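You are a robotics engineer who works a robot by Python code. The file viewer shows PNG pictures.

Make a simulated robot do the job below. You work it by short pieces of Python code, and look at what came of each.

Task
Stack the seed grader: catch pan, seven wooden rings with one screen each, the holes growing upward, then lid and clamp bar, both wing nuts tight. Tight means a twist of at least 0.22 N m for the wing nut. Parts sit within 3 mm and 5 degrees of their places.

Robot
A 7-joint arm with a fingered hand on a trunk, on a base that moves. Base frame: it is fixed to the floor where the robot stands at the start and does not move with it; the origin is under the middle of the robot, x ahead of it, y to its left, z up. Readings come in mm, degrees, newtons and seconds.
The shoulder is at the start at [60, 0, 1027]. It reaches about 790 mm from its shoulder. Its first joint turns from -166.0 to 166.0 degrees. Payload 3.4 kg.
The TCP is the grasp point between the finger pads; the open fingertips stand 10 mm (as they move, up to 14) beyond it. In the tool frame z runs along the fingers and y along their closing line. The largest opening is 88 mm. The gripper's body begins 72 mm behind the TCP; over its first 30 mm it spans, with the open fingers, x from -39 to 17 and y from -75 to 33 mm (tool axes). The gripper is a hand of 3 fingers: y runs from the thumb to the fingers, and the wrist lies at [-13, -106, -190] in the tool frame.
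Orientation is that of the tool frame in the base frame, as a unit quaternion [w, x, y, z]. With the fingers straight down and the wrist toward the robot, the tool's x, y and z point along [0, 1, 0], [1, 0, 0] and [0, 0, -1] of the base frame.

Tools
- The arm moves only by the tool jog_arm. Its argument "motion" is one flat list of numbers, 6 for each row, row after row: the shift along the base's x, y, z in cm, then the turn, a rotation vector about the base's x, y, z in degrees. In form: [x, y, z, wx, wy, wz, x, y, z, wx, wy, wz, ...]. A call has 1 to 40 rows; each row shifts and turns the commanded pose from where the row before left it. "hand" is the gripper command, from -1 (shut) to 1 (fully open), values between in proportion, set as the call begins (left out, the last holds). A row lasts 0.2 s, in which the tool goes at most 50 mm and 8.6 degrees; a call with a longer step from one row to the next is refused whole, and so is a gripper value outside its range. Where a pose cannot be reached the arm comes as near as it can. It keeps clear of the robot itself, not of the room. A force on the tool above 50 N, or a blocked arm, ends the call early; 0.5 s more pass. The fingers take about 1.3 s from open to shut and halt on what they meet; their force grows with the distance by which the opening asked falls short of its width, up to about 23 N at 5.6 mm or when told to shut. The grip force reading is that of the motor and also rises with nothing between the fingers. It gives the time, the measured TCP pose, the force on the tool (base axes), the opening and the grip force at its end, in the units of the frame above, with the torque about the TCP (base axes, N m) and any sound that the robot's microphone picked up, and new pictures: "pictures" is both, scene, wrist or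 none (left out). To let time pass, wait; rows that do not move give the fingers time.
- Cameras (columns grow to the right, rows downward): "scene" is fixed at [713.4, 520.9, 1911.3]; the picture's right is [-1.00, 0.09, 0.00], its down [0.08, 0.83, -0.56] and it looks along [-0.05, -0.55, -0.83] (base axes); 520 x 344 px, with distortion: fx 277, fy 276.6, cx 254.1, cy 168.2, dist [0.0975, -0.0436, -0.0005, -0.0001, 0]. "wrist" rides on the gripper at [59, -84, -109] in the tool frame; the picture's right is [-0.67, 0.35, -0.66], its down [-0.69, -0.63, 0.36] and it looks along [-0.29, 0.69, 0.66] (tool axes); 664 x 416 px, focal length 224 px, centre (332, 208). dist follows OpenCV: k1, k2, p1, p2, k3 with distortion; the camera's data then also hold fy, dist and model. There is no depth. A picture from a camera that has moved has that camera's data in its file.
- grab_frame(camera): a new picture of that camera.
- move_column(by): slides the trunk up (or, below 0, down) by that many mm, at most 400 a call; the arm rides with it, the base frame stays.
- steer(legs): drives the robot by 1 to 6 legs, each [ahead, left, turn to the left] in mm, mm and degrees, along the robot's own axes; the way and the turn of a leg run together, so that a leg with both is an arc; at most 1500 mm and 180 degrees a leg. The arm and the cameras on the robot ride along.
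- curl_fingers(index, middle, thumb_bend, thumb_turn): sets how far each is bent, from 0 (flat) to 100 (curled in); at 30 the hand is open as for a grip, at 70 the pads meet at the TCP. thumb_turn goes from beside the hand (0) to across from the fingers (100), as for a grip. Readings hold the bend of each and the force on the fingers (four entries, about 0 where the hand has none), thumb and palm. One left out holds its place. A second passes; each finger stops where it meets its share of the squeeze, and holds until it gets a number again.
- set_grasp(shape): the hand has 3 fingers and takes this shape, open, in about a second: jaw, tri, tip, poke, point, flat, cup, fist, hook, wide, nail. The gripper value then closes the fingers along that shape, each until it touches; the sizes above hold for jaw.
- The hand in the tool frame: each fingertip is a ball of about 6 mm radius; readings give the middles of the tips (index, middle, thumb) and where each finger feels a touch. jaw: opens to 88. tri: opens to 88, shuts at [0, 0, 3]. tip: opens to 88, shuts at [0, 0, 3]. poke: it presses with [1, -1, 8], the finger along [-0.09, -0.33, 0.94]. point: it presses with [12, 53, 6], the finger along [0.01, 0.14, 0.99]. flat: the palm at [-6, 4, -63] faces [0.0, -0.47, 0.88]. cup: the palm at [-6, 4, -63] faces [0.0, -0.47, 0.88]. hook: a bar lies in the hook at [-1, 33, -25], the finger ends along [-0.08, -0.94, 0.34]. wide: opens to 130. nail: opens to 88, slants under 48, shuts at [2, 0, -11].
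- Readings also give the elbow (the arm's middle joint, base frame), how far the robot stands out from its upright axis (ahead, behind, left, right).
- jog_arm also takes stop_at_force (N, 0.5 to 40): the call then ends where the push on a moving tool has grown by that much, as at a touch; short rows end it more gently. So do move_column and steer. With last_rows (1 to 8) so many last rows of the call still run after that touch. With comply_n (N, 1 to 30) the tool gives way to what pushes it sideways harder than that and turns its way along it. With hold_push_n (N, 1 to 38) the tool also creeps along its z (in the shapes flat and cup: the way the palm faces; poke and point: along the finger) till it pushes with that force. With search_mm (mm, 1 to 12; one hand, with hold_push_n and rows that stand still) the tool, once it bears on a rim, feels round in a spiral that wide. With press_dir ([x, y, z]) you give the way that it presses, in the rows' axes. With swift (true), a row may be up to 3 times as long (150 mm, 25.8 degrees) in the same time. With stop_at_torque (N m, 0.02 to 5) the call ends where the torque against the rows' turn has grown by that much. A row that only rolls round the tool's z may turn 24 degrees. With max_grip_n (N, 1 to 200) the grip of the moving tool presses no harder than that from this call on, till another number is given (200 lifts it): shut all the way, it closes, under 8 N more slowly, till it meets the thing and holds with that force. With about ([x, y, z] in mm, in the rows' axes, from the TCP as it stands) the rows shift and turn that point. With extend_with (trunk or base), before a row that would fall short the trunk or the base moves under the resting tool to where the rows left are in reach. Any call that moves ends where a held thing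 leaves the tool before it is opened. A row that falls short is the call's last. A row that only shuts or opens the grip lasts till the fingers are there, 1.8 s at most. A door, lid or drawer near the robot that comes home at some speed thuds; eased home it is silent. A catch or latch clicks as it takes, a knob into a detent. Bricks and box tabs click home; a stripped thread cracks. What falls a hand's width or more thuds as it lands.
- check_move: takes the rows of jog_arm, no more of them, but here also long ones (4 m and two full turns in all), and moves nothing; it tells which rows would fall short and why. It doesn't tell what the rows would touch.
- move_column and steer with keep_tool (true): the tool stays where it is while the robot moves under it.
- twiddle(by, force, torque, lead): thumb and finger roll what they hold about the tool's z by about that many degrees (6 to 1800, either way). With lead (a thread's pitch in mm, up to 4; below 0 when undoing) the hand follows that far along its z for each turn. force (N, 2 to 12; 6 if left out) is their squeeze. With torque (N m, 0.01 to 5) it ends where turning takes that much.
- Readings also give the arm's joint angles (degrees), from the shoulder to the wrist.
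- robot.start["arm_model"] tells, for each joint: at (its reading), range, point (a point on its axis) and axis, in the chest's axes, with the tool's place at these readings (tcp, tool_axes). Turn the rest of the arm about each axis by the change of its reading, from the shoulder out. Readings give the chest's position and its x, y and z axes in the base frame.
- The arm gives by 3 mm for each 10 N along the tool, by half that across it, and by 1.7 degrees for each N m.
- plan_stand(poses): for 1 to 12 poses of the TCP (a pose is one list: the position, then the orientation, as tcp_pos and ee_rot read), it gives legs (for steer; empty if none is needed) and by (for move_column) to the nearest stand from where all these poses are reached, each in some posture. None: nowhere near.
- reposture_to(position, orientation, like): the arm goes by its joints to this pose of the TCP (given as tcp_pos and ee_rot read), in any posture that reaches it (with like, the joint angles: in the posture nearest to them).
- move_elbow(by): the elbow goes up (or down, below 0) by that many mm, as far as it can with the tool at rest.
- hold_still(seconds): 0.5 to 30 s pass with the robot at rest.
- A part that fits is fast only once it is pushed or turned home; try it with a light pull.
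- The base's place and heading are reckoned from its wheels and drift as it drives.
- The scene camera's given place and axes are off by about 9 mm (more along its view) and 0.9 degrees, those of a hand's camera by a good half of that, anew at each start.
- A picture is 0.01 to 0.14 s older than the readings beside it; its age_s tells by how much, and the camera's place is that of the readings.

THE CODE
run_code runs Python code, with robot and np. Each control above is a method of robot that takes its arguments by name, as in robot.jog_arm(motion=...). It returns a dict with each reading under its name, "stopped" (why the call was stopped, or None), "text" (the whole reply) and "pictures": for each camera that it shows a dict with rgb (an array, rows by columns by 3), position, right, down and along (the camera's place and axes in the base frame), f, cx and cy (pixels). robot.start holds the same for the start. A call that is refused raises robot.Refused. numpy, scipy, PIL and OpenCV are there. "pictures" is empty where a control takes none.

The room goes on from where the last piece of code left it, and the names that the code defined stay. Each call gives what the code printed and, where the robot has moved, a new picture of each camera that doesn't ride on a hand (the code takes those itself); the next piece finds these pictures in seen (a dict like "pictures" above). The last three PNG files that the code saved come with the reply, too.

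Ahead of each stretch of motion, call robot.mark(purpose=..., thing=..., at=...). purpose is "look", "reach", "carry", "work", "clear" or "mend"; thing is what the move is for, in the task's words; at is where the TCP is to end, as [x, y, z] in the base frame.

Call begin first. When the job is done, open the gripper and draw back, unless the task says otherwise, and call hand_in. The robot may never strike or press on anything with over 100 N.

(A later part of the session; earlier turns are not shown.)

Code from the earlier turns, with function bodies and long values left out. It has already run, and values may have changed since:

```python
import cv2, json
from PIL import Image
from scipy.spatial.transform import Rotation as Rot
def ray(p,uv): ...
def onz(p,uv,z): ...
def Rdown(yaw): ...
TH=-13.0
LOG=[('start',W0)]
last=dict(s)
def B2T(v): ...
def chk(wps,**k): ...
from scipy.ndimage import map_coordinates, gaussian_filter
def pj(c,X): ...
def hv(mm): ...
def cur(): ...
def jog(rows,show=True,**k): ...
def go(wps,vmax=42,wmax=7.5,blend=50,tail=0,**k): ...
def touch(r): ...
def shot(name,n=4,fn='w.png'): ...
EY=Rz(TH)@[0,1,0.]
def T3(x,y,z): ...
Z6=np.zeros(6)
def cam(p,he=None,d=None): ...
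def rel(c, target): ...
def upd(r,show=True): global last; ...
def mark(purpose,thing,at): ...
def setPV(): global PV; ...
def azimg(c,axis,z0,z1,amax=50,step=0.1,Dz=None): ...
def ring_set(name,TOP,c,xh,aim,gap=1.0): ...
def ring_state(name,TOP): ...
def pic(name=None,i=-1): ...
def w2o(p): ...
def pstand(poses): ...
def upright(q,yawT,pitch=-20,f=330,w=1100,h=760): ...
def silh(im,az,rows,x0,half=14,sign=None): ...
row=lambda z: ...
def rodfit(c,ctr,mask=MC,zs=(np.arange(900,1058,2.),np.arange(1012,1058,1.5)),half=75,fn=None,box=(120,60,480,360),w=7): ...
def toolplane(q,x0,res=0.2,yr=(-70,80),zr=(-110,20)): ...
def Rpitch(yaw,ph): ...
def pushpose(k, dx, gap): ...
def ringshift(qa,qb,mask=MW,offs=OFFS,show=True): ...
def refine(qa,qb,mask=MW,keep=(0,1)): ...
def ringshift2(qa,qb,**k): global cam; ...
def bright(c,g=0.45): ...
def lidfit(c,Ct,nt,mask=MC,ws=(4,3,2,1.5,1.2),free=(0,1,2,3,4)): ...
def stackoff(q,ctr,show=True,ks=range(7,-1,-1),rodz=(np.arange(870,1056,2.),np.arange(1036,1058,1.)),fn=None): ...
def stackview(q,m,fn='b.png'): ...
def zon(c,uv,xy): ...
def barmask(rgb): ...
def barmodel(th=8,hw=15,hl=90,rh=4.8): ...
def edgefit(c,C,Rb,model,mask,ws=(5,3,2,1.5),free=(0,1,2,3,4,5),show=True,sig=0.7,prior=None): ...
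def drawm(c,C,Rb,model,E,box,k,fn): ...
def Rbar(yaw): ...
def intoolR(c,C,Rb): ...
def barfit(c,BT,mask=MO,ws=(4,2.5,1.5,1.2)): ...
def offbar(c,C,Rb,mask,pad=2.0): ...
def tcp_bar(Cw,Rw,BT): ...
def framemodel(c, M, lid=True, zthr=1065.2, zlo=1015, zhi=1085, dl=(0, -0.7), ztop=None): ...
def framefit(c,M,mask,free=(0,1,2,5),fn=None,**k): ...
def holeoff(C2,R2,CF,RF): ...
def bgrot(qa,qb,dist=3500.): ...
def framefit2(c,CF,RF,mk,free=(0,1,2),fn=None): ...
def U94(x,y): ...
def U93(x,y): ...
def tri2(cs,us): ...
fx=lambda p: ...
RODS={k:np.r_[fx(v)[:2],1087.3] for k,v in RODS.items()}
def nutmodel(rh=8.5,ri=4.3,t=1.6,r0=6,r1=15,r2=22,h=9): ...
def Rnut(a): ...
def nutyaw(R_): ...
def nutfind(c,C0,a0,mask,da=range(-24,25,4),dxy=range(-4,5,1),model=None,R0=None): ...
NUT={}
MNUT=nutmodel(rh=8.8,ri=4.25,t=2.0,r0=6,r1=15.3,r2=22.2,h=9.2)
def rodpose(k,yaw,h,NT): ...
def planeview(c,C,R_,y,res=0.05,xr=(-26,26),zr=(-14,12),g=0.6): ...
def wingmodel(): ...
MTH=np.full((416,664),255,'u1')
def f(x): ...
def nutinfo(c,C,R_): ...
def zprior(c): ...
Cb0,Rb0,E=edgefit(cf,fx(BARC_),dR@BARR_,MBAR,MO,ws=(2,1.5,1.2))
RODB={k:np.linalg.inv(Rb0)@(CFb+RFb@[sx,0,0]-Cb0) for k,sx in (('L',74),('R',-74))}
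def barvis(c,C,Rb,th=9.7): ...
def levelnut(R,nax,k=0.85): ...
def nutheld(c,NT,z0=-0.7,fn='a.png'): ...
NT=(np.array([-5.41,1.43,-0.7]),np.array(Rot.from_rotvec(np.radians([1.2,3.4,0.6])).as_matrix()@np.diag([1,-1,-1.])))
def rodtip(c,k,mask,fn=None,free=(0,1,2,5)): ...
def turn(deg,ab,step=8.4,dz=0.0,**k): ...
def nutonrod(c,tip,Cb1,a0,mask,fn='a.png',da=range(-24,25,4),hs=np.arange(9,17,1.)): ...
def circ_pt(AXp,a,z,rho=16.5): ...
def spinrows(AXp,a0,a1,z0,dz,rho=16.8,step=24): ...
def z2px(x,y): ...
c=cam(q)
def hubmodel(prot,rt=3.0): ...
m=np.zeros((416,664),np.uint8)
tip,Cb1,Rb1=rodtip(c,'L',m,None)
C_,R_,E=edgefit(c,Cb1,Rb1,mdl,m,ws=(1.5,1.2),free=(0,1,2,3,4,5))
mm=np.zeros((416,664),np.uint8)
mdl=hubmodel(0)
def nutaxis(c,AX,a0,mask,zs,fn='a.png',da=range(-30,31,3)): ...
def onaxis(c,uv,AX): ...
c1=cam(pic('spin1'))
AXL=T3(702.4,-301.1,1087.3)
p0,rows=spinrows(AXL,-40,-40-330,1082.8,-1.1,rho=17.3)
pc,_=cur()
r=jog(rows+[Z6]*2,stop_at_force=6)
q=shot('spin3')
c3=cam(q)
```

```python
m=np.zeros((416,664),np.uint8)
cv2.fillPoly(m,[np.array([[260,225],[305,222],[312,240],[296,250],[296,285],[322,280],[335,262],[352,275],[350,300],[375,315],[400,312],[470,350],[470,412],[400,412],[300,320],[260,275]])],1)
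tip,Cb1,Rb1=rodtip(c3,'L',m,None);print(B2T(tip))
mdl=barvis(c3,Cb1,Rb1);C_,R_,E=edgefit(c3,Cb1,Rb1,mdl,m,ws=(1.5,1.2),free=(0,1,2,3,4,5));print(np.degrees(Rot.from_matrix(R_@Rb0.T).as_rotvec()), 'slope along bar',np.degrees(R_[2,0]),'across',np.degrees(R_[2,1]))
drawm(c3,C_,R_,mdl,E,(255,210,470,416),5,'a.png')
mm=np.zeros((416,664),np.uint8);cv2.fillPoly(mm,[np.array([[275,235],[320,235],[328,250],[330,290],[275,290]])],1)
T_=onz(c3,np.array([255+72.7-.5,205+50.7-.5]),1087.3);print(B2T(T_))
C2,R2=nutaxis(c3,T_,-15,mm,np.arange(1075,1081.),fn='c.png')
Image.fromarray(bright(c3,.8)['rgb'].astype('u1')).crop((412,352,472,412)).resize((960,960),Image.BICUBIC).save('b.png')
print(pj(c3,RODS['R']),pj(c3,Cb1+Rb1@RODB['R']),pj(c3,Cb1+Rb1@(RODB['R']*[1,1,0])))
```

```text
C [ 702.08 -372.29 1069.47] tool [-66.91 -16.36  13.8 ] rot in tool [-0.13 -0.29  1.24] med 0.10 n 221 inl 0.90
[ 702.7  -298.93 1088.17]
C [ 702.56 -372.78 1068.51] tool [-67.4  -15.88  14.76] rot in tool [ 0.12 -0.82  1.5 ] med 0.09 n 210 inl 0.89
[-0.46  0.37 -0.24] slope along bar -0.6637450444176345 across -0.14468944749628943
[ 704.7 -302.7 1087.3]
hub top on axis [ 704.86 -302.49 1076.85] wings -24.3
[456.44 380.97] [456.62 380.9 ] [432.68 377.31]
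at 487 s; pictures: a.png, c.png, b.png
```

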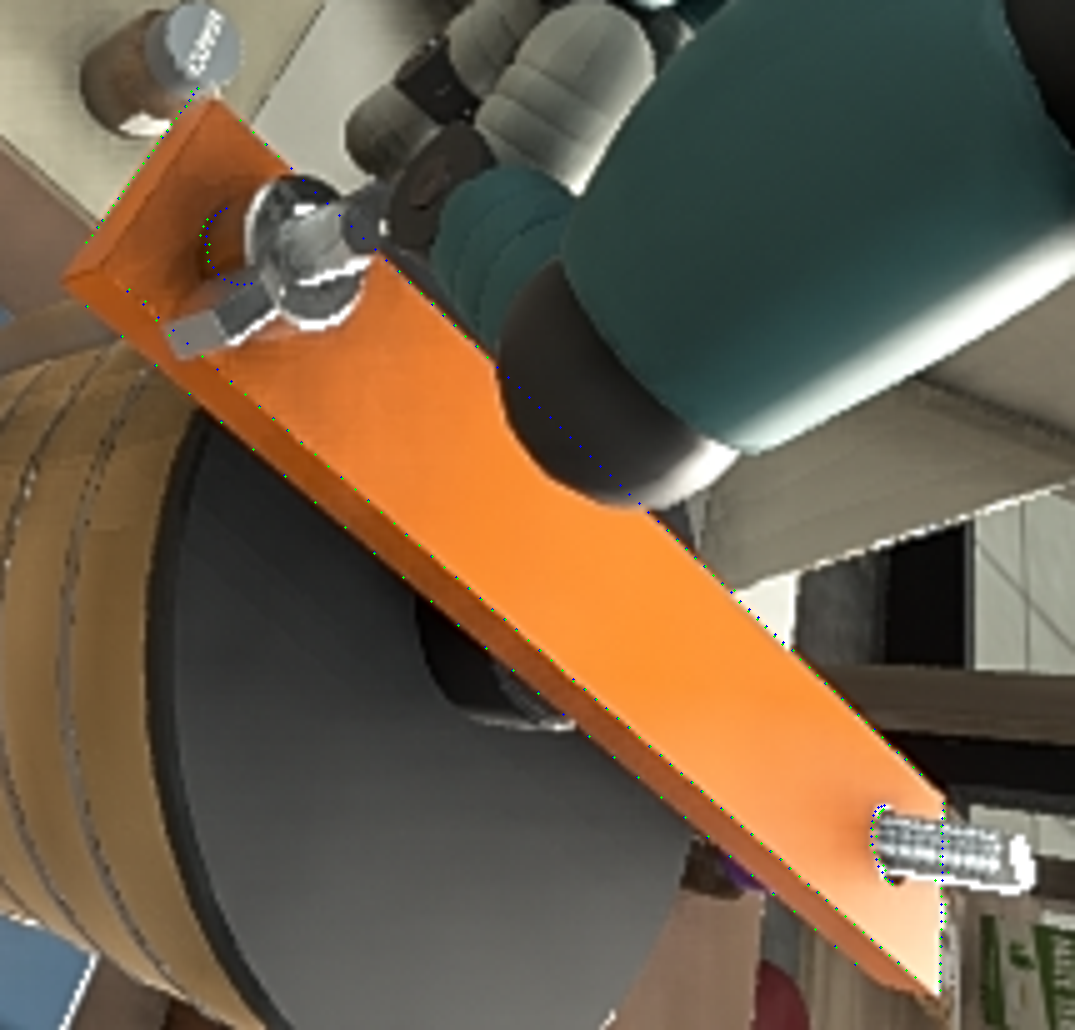

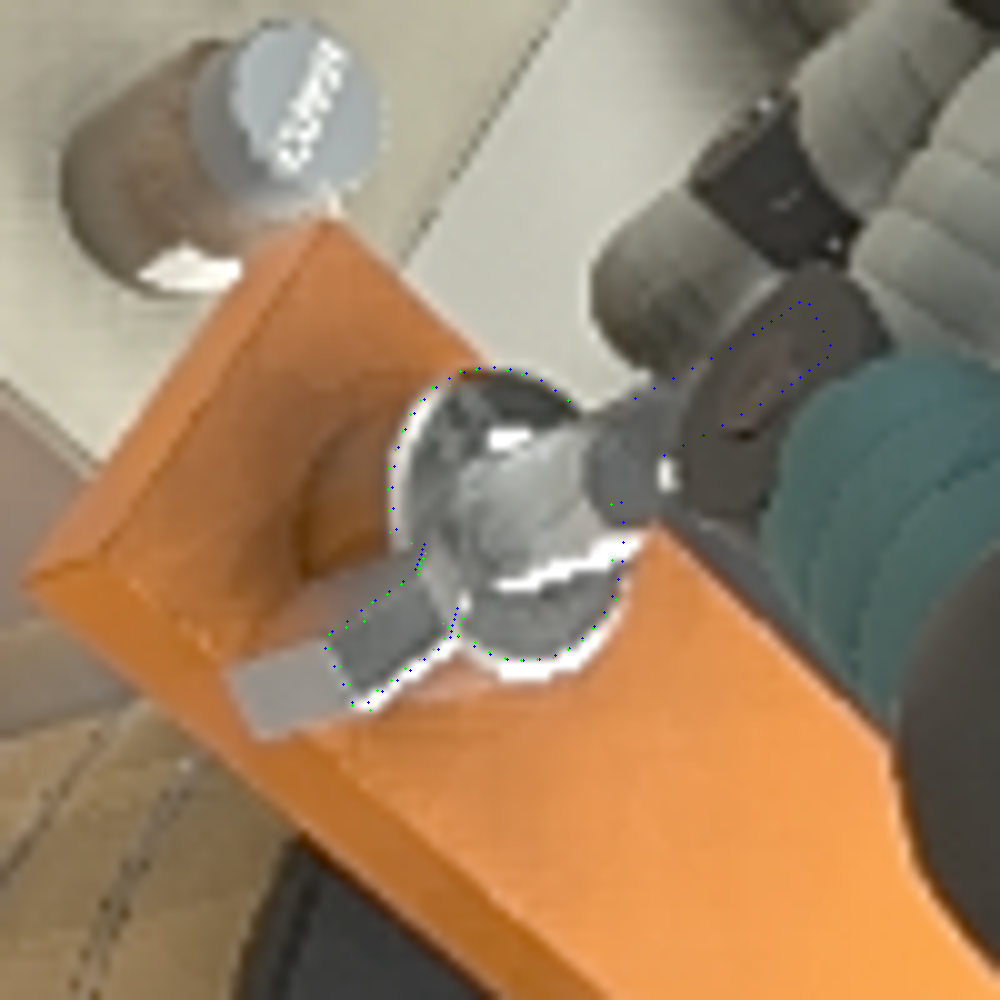

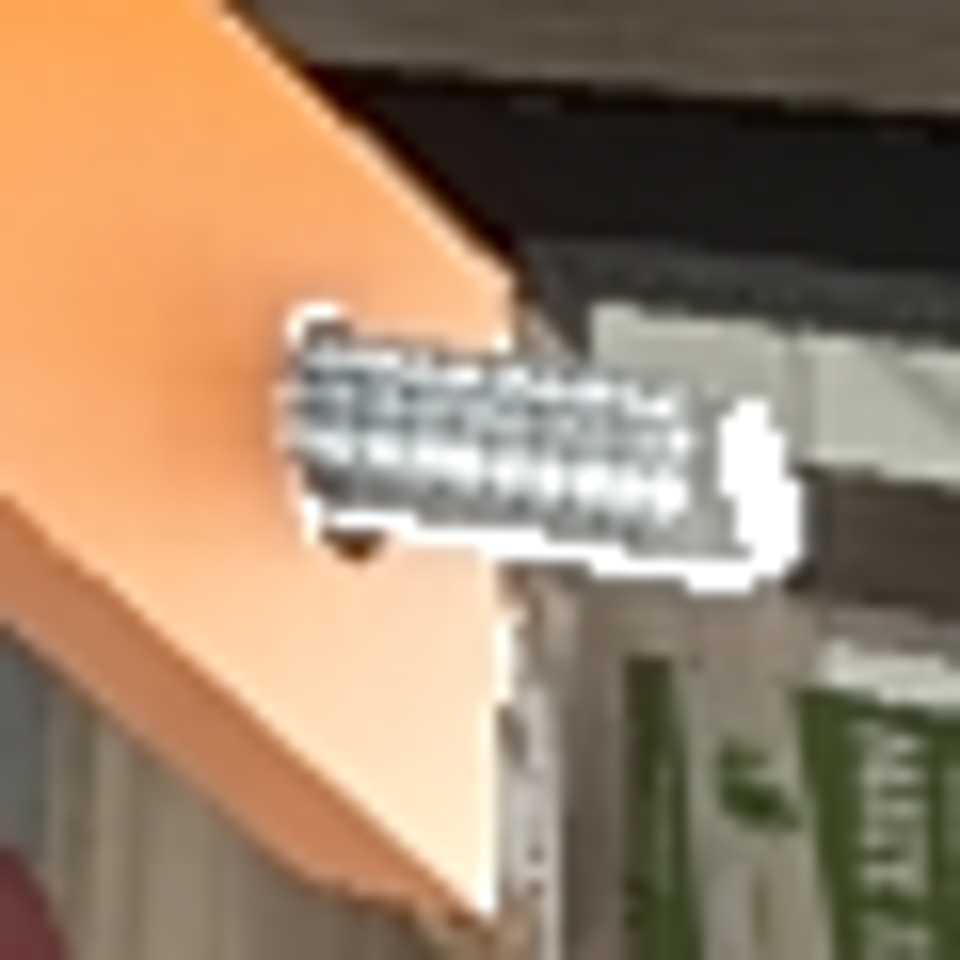

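```python
WL=-24.3
print(NUT)
N2=NUT['near'][0] if isinstance(NUT['near'],(tuple,list)) else NUT['near']
print(B2T(N2))
pc,Rc=cur()
R2=Rdown(TH-76)
hov=np.r_[N2[:2],852.4]+R2@[0.5,0.3,0]
wps=[(pc+[0,0,14]+2*EY,Rc),(T3(690,-325,1130),Rc),(T3(590,-520,1090),Rdown(TH-35)),(T3(490,-660,930),Rdown(TH-70)),(hov,R2)]
chk(wps)
for nm in ('nut1_hover','nut1_down','nut1_grip','nut1_over','nut1_near'):
    p_=pic(nm);cc=cam(p_);y=B2T(cc['R'][:,1]);print(nm,B2T(cc['tcp']).round(1),np.degrees(np.arctan2(y[1],y[0])).round(1),p_['tips'])
```

```text
{'far': (array([ 286.24, -826.03,  810.5 ]), array([[ 0.13, -0.99,  0.  ],
       [ 0.99,  0.13,  0.  ],
       [ 0.  ,  0.  ,  1.  ]])), 'near': (array([ 301.42, -764.11,  810.5 ]), array([[ 1.  , -0.02,  0.  ],
       [ 0.02,  1.  ,  0.  ],
       [ 0.  ,  0.  ,  1.  ]]))}
[ 465.58 -676.72  810.5 ]
17 rows: every row is in reach
fingertips at the last pose, as now bent (base frame): [[212.0, -822.0, 848.0], [202.0, -813.0, 891.0], [215.0, -813.0, 887.0]]
nut1_hover [ 466.7 -741.5  852.7] -0.1 [[5.0, 24.0, 3.3], [-9.7, 24.2, 2.8], [0.1, -25.2, 2.6]]
nut1_down [ 464.7 -738.6  810.4] 5.4 [[5.0, 24.0, 3.3], [-9.7, 24.2, 2.8], [0.1, -25.2, 2.6]]
nut1_grip [ 464.7 -738.7  810.2] 5.4 [[5.3, 10.8, 2.9], [-9.4, 11.9, 2.8], [0.4, -10.5, 1.4]]
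nut1_over [ 698.7 -303.1 1112.7] 85.0 [[4.8, 10.1, 2.4], [-9.7, 13.1, 3.0], [0.5, -11.4, 3.1]]
nut1_near [ 698.4 -301.9 1098.8] 85.1 [[4.8, 10.1, 2.4], [-9.7, 13.1, 3.0], [0.5, -11.4, 3.1]]
at 487 s; pictures: scene
```

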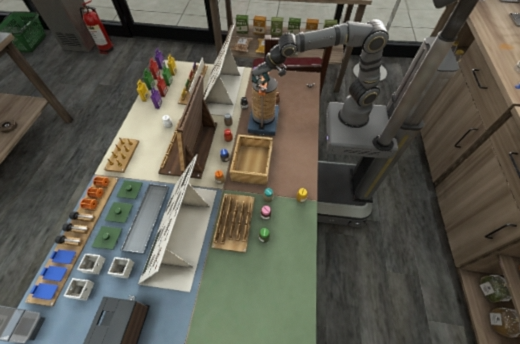

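```python
mark('reach','wing nut',hov)
r=go(wps,blend=60,tail=1)
r=upd(robot.set_grasp(shape='jaw'));touch(r)
q=shot('nut2_hover');c=cam(q)
print(pj(c,N2))
```

```text
t 491.0 tcpT [ 467.5 -678.5  852.2] F [-0.1, 0.2, -1.3] T [-0.02, 0.02, 0.01] w 0.0 gf 0.1 stop None []
  err [ 0.97 -1.84 -0.2 ] [ 0.23 -0.46  0.29] joints [23.2, 5.2, -24.9, 142.3, -90.6, 14.5, 115.5] chest z 1028.2
t 491.9 tcpT [ 467.7 -678.5  852.6] F [-0.2, 1.4, 0.0] T [0.0, 0.04, -0.01] w 80.6 gf 0.1 stop None []
{'bend': [32.0, 34.0, 34.0, 98.0], 'finger forces': [0.0, 0.0, 0.0, 0.0, 0.0, 0.1], 'fingertips': [[4.1, 48.6, 3.1], [-9.6, 45.8, 3.9], [0.5, -47.2, 2.1]]}
[296.92 258.52]
at 492 s; pictures: scene, w.png
```

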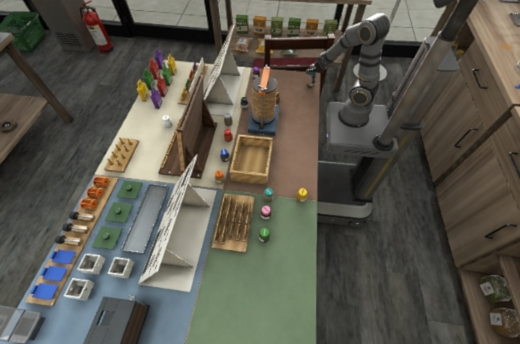

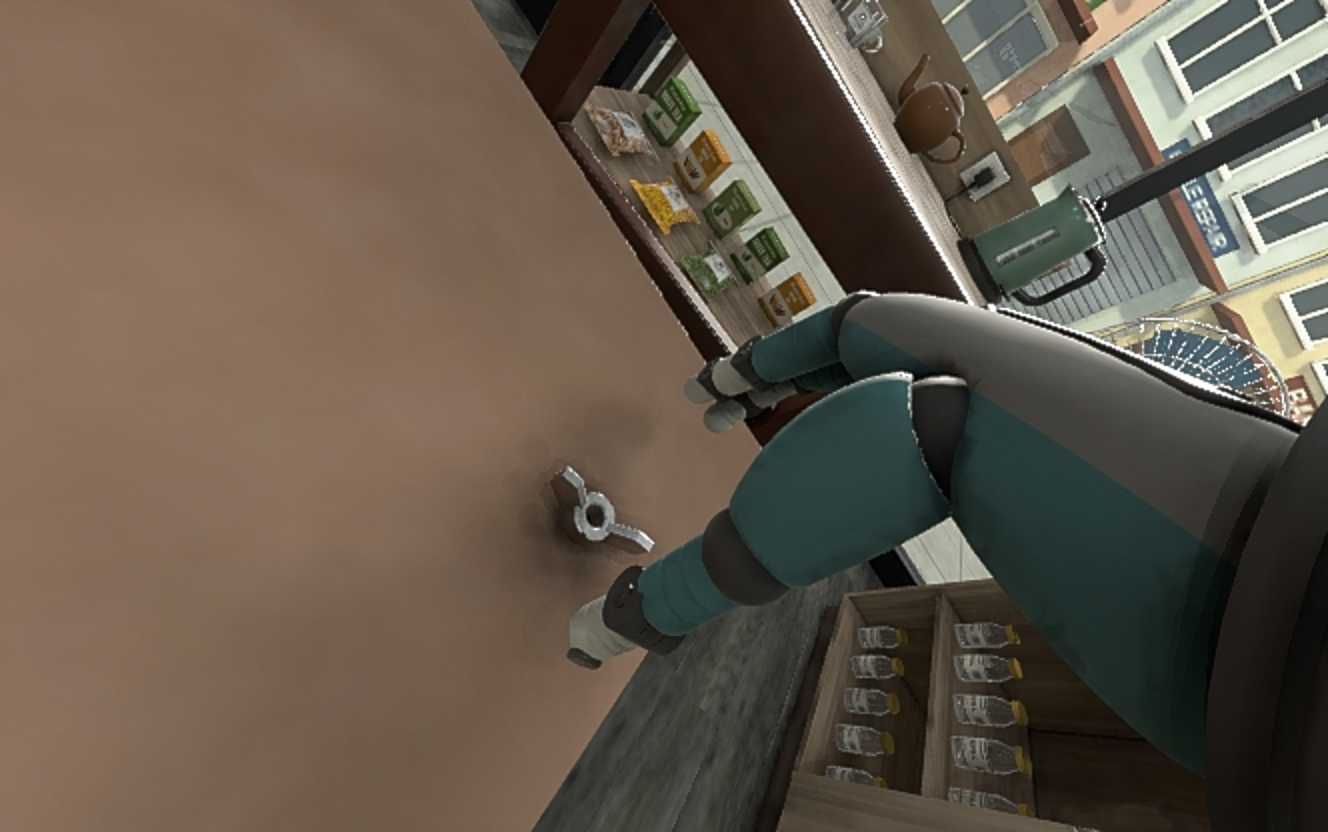

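```python
mm=np.zeros((416,664),np.uint8);mm[220:282,265:335]=1
C,R_=nutfind(c,N2,14,mm)
C,R_,E=edgefit(bright(c,.7),C,R_,MNUT,mm,ws=(1.5,1.2,1.0),sig=.5,free=(0,1,5));print(nutyaw(R_))
C_,R__,E_=edgefit(bright(c,.7),C,R_,MNUT,mm,ws=(1.2,1.0),sig=.5,free=(0,1,2,5))
u=pj(c,C).astype(int);drawm(bright(c,.7),C,R_,MNUT,E,(u[0]-45,u[1]-45,u[0]+45,u[1]+45),10,'a.png')
print(B2T(c['tcp']),B2T(np.array(last['tcp_pos'])),B2T(cur()[0]))
```

```text
C [ 465.93 -677.61  810.5 ] tool [-0.96  0.08 42.09] rot in tool  med 0.23 n 121 inl 0.89
14.131571437732251
C [ 466.47 -676.4   812.26] tool [-0.13 -0.97 40.34] rot in tool  med 0.20 n 122 inl 0.90
[ 466.67 -677.45  852.59] [ 467.72 -678.52  852.6 ] [ 466.62 -677.44  852.33]
at 492 s; pictures: a.png
```

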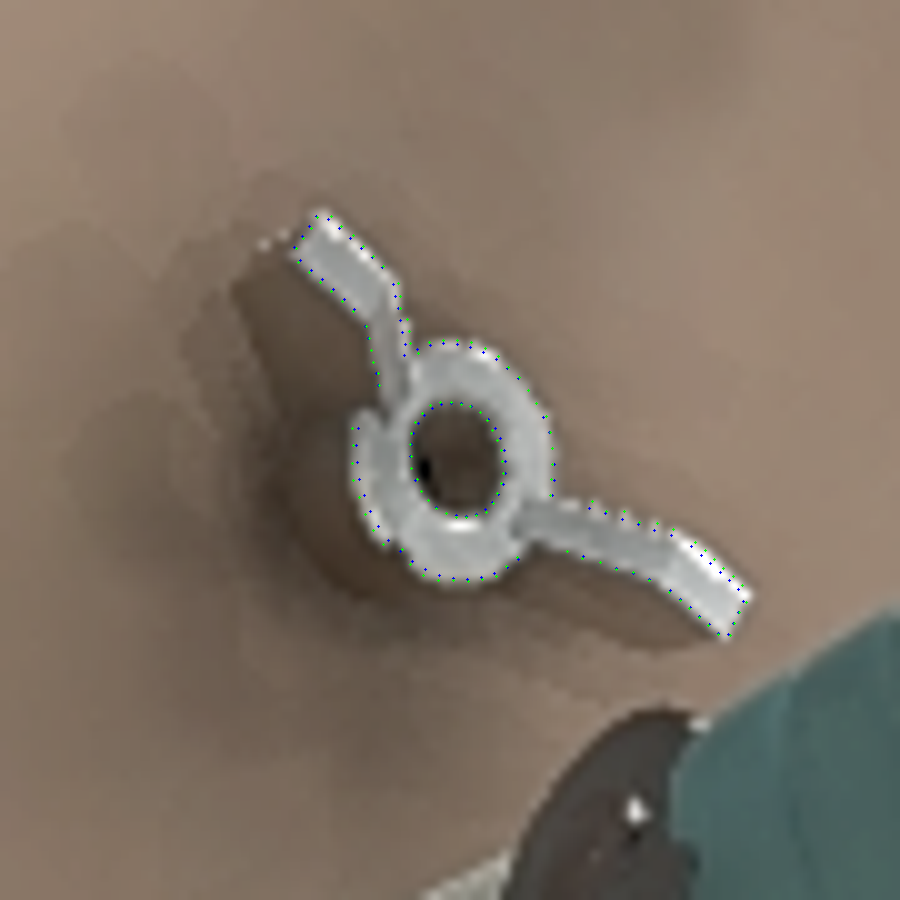

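```python
N2c=C.copy();R2=Rdown(TH+nutyaw(R_)-90)
tgt=rel(c,np.r_[N2c[:2],810.6]+R2@[0.5,0.3,0])
mark('reach','wing nut',tgt)
r=go([(tgt,R2)],vmax=11,tail=2,hand=hv(36));touch(r)
q=shot('nut2_down');c=cam(q)
mm=np.zeros((416,664),np.uint8);mm[200:275,290:345]=1
print(pj(c,N2c))
C,R_,E=edgefit(bright(c,.7),N2c,Rnut(14.1),MNUT,MTH,ws=(2,1.5,1.2,1.0),sig=.5,free=(0,1,5));print(nutyaw(R_))
u=pj(c,C).astype(int);drawm(bright(c,.7),C,R_,MNUT,E,(u[0]-45,u[1]-45,u[0]+45,u[1]+45),10,'a.png')
```

```text
t 494.8 tcpT [ 466.2 -676.4  810.2] F [-0.4, 0.0, -0.6] T [-0.02, 0.02, -0.01] w 35.8 gf 0.0 stop None []
  err [ 0.1   1.38 -0.14] [-0.34  0.11  0.16] joints [24.4, 15.4, -23.1, 142.6, -125.8, 15.6, 154.6] chest z 1027.7
{'bend': [54.0, 53.0, 53.0, 100.0], 'finger forces': [0.1, 0.4, 0.1, 0.0, 0.0, 0.0], 'fingertips': [[4.7, 24.3, 3.3], [-9.6, 24.7, 3.9], [-0.1, -24.7, 2.3]], 'touch': [None, [-6.1, 24.1, 9.7], None]}
[335.12 242.51]
C [ 467.04 -678.42  810.5 ] tool [ 0.4   1.23 -0.46] rot in tool  med 0.28 n 67 inl 0.91
13.976203763452556
at 495 s; pictures: scene, w.png, a.png
```

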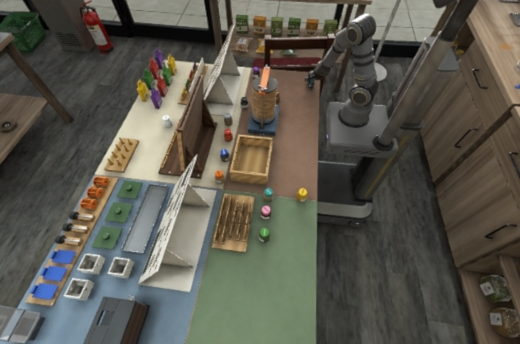

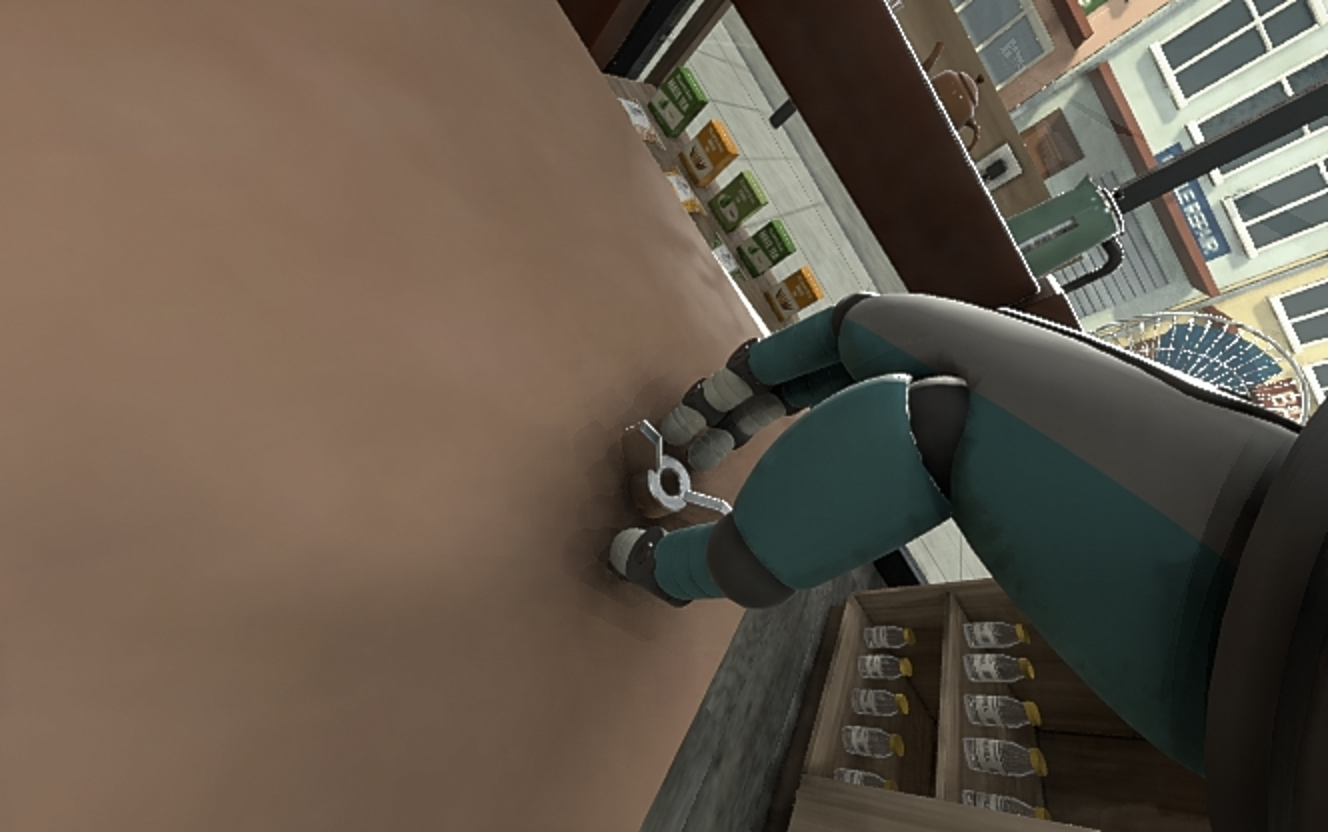

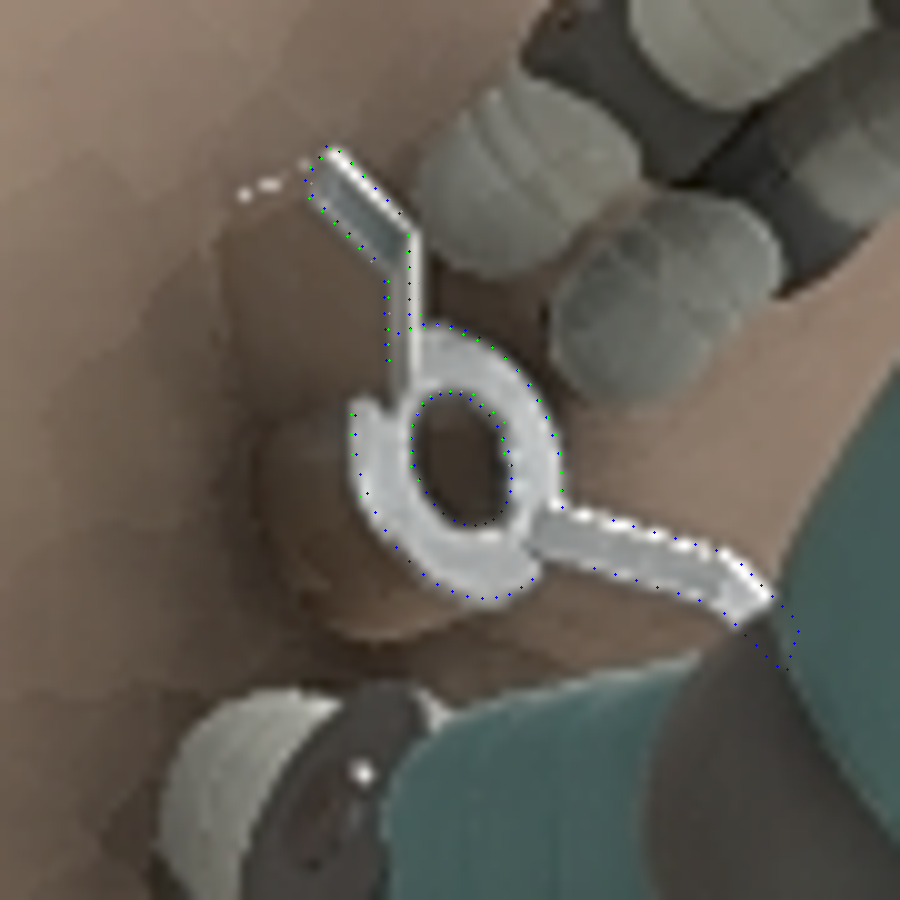

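```python
Rc=cur()[1]
r=jog([np.r_[(Rc@[0.5,0.3,0])/10+[0,0,0.03],0,0,0]]+[Z6]*5,hand=-1,max_grip_n=11);touch(r)
q=shot('nut2_grip');c=cam(q)
print(NT)
NT2=nutheld(c,(np.array([-1.5,0.3,-0.4]),NT[1]),z0=-0.3)
```

```text
t 496.6 tcpT [ 466.8 -676.7  809.2] F [0.5, -0.7, 0.1] T [-0.01, -0.01, 0.01] w 11.6 gf 11.3 stop None []
{'bend': [67.0, 68.0, 62.0, 100.0], 'finger forces': [6.7, 4.1, 0.0, 0.1, 10.4, 0.1], 'fingertips': [[4.7, 9.3, 3.4], [-9.3, 7.9, 3.3], [0.7, -14.2, 1.6]], 'touch': [[4.8, 7.0, 3.5], [-6.7, 4.8, 2.6], [-0.2, -10.2, 2.4]]}
(array([-5.41,  1.43, -0.7 ]), array([[ 1.  ,  0.01, -0.06],
       [ 0.01, -1.  ,  0.02],
       [-0.06, -0.02, -1.  ]]))
[np.float64(4.67), np.float64(4.66), np.float64(4.65), np.float64(4.64), np.float64(4.64), np.float64(4.63)]
nut in tool [-1.39 -0.38 -0.31] rot [0.7 0.9 0.2] bottom [-1.23 -0.51  9.69]
at 497 s; pictures: scene, w.png, a.png
```

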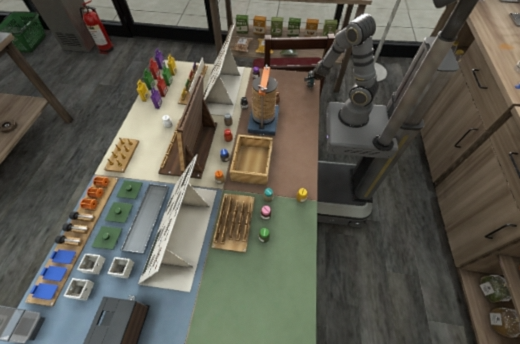

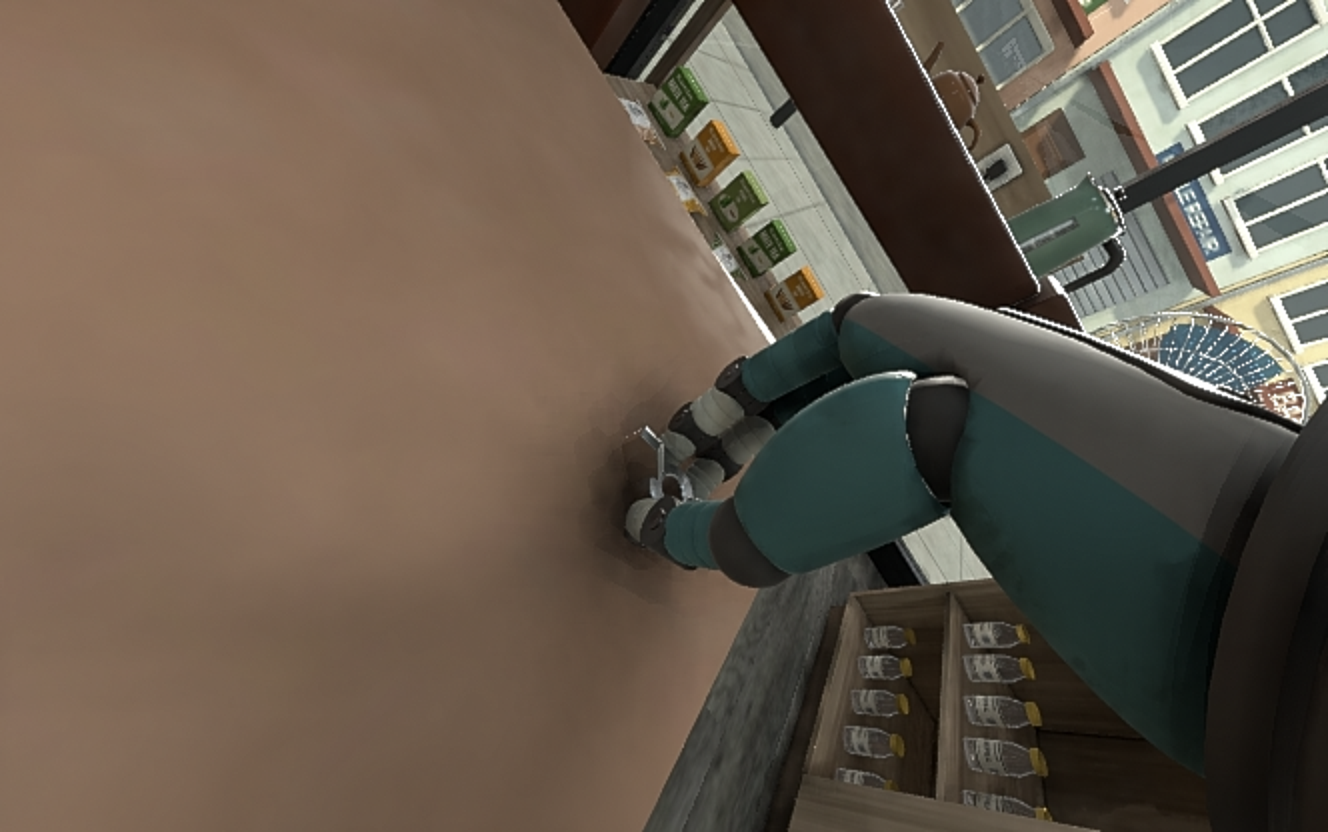

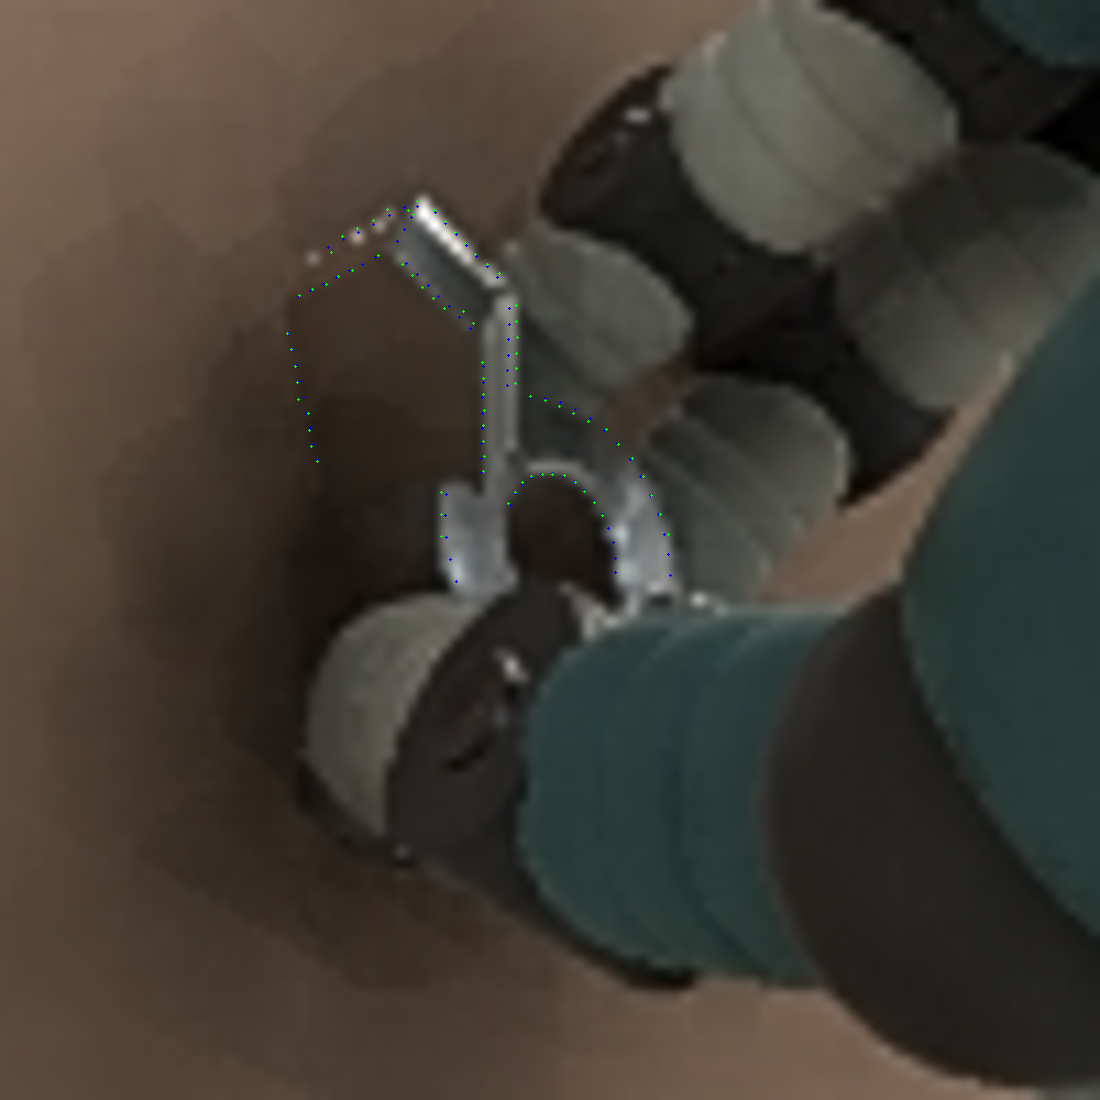

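```python
print([(i,l[0]) for i,l in enumerate(LOG)][-45:])
for i,l in list(enumerate(LOG))[-30:]:
    cc=cam(l[1]);y=B2T(cc['R'][:,1]);print(i,l[0],B2T(cc['tcp']).round(0),np.degrees(np.arctan2(y[1],y[0])).round(0),np.degrees(np.arccos(-cc['R'][2,2])).round(0))
s=seen['scene']['rgb'];Image.fromarray(s.astype('u1')).crop((190,10,330,150)).resize((1120,1120),Image.BICUBIC).save('a.png')
```

```text
[(101, 'push6_1'), (102, 'push6_2'), (103, 'push2_0'), (104, 'push2_1'), (105, 'lid_hover'), (106, 'lid_hover'), (107, 'lid_grip'), (108, 'side2'), (109, 'lid_over'), (110, 'lid_set'), (111, 'lid_set'), (112, 'lid_drag'), (113, 'lid_free'), (114, 'farlook2'), (115, 'barstand'), (116, 'bar_hover'), (117, 'bar_down'), (118, 'bar_down'), (119, 'bar_grip'), (120, 'bar_lift'), (121, 'bar_travel'), (122, 'bar_travel2'), (123, 'corner3'), (124, 'S4'), (125, 'bar_over'), (126, 'bar_near'), (127, 'bar_set'), (128, 'bar_free'), (129, 'nut1_hover'), (130, 'nut1_down'), (131, 'nut1_grip'), (132, 'nut1_over'), (133, 'nut1_near'), (134, 'nut1_on'), (135, 'nut1_on'), (136, 'nut1_t1'), (137, 'nut1_open'), (138, 'nut1_open'), (139, 'poke1'), (140, 'spin1'), (141, 'spin2'), (142, 'spin3'), (143, 'nut2_hover'), (144, 'nut2_down'), (145, 'nut2_grip')]
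116 bar_hover [1173. -128.  850.] -180.0 0.0
117 bar_down [1177. -128.  815.] -180.0 0.0
118 bar_down [1179. -126.  811.] 180.0 0.0
119 bar_grip [1179. -127.  810.] -180.0 0.0
120 bar_lift [1185. -127.  845.] -180.0 0.0
121 bar_travel [1254. -140. 1115.] 179.0 0.0
122 bar_travel2 [1283.  557. 1115.] -180.0 0.0
123 corner3 [ 464.  842. 1115.] -2.0 0.0
124 S4 [ 580. -381. 1115.] -1.0 0.0
125 bar_over [ 703. -373. 1126.] 1.0 1.0
126 bar_near [ 703. -374. 1100.] -2.0 1.0
127 bar_set [ 703. -373. 1068.] -2.0 1.0
128 bar_free [ 702. -373. 1068.] -1.0 1.0
129 nut1_hover [ 467. -742.  853.] -0.0 0.0
130 nut1_down [ 465. -739.  810.] 5.0 0.0
131 nut1_grip [ 465. -739.  810.] 5.0 0.0
132 nut1_over [ 699. -303. 1113.] 85.0 0.0
133 nut1_near [ 698. -302. 1099.] 85.0 3.0
134 nut1_on [ 697. -301. 1090.] 85.0 3.0
135 nut1_on [ 697. -301. 1082.] 85.0 3.0
136 nut1_t1 [ 708. -300. 1080.] -91.0 3.0
137 nut1_open [ 708. -300. 1081.] -91.0 3.0
138 nut1_open [ 708. -300. 1081.] -91.0 3.0
139 poke1 [ 708. -288. 1119.] 0.0 0.0
140 spin1 [ 708. -309. 1092.] 0.0 0.0
141 spin2 [ 715. -314. 1084.] 0.0 0.0
142 spin3 [ 718. -305. 1083.] 0.0 0.0
143 nut2_hover [ 467. -677.  853.] -76.0 0.0
144 nut2_down [ 466. -677.  810.] -76.0 0.0
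145 nut2_grip [ 467. -677.  810.] -76.0 0.0
at 497 s; pictures: a.png
```

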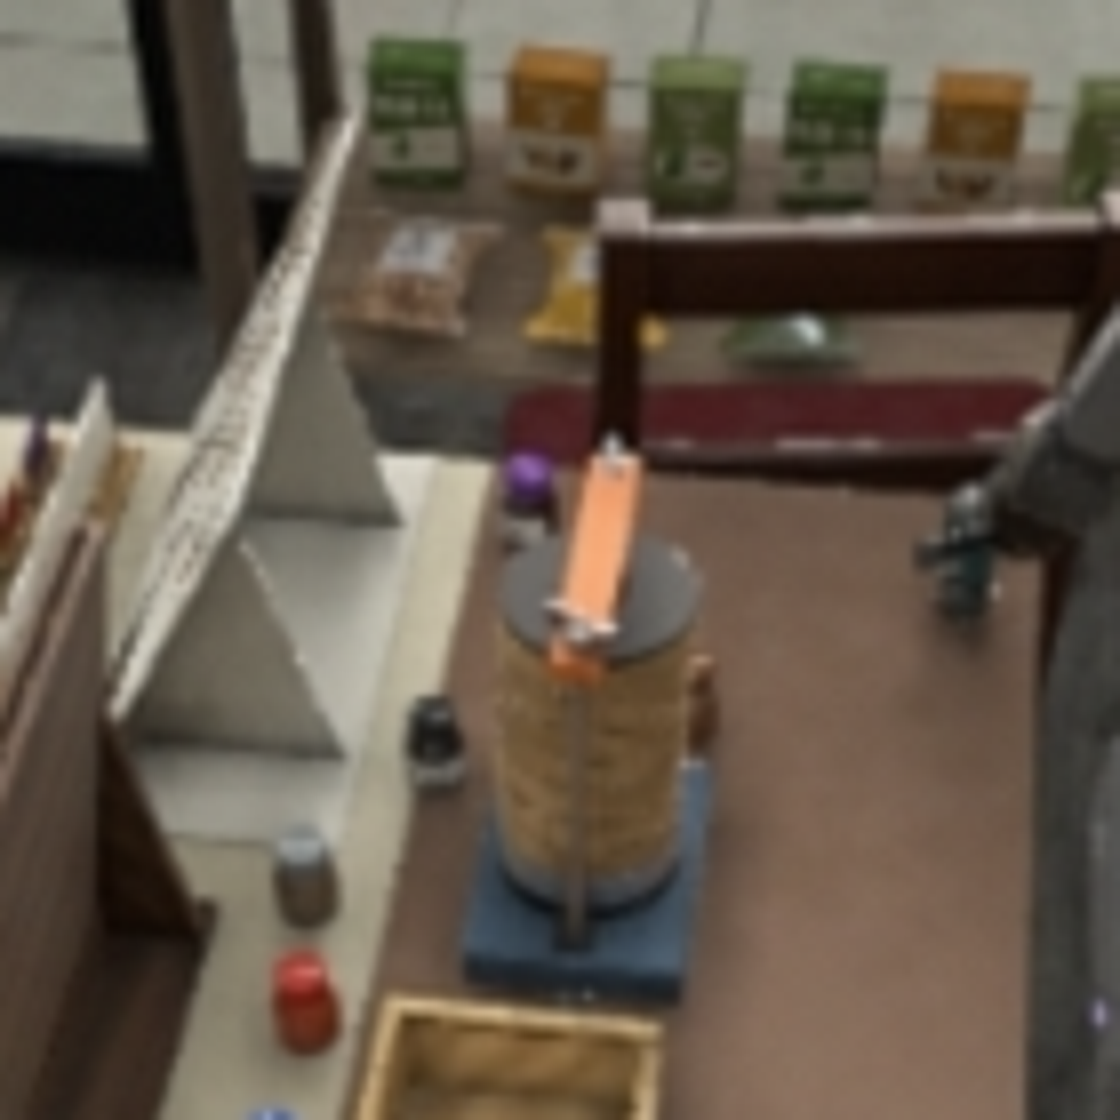

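```python
pc,Rc=cur()
pR,RR=rodpose('R',85,15,NT2)
wps=[(pc+[0,0,45],Rc),(T3(520,-640,990),Rdown(TH-35)),(T3(620,-540,1135),Rdown(TH+35)),(pR+[0,0,22],Rdown(TH+78)),(pR,RR)]
t=chk(wps,blend=50)
if 'every row' in t:
    mark('carry','wing nut',pR)
    r=go(wps,blend=50,tail=2);touch(r)
    q=shot('nut2_over');c=cam(q)
```

```text
25 rows: every row is in reach
fingertips at the last pose, as now bent (base frame): [[488.0, -633.0, 1109.0], [500.0, -640.0, 1109.0], [485.0, -658.0, 1110.0]]
t 502.1 tcpT [ 699.9 -447.1 1112.8] F [0.6, 0.2, -0.2] T [-0.03, -0.03, 0.03] w 9.0 gf 11.0 stop None []
  err [-0.43  0.97  0.81] [ 0.02  0.11 -0.15] joints [-128.4, -55.4, -91.3, 48.9, -24.4, 102.0, -70.7] chest z 1028.4
{'bend': [67.0, 68.0, 64.0, 100.0], 'finger forces': [7.4, 4.7, 0.0, 0.1, 10.1, 0.0], 'fingertips': [[5.9, 10.7, 2.6], [-9.5, 8.0, 4.7], [0.4, -13.7, 3.1]], 'touch': [[4.5, 6.8, 2.9], [-7.4, 6.8, 2.3], [-0.1, -10.2, 3.1]]}
at 502 s; pictures: scene, w.png
```

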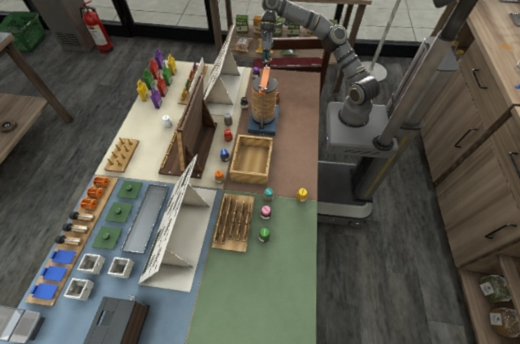

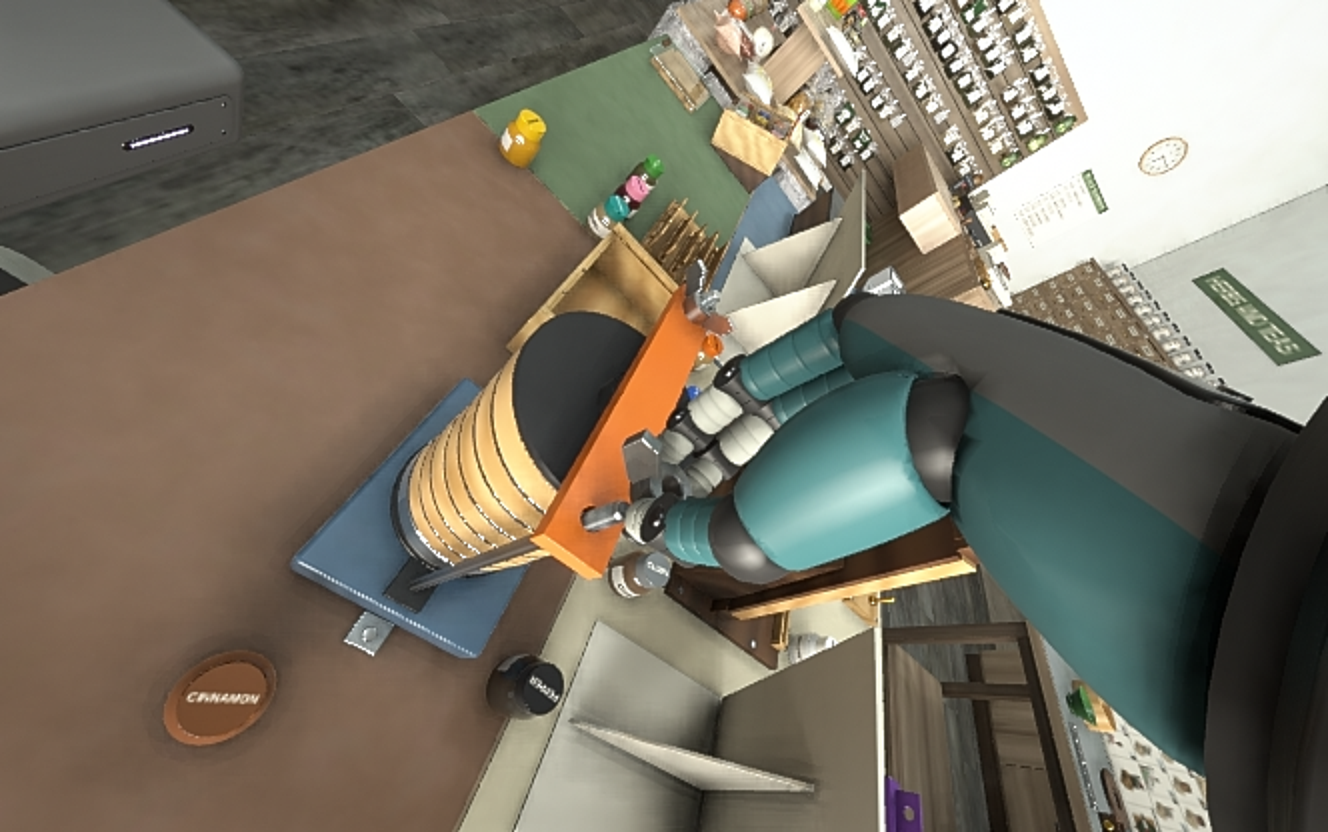

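```python
NT2b=nutheld(c,NT2,z0=-0.3,fn='a.png')
m=np.zeros((416,664),np.uint8)
cv2.fillPoly(m,[np.array([[262,265],[295,215],[338,138],[346,150],[343,165],[352,170],[340,205],[312,215],[308,245],[311,270],[302,295],[262,280]])],1)
tip,Cb1,Rb1=rodtip(c,'R',m,'b.png');print('tip',B2T(tip),'in tool',c['R'].T@(tip-c['tcp']))
Image.fromarray(bright(c,.8)['rgb'].astype('u1')).crop((275,215,355,295)).resize((1040,1040),Image.BICUBIC).save('c.png')
print(pj(c,tip),pj(c,Cb1+Rb1@(RODB['R']*[1,1,0])))
print([l for l in last['text'].split('\n') if 'allow' in l or 'elbow' in l])
```

```text
[np.float64(5.17), np.float64(5.17), np.float64(5.16), np.float64(5.16), np.float64(5.16), np.float64(5.16)]
nut in tool [-1.49 -0.22 -0.29] rot [ 1.   2.  -2.4] bottom [-1.15 -0.41  9.7 ]
C [ 702.72 -373.46 1066.84] tool [ 3.81 74.2  45.6 ] rot in tool [-0.09 -0.18 85.84] med 0.09 n 190 inl 0.96
tip [ 702.25 -448.1  1085.54] in tool [-2.38 -0.21 26.98]
[310.61 254.5 ] [296.06 259.89]
['elbow: [195.2, -669.1, 1175.7]', "joints allow a turn about the tool's z of: [200.0, -10.0]"]
at 502 s; pictures: a.png, b.png, c.png
```

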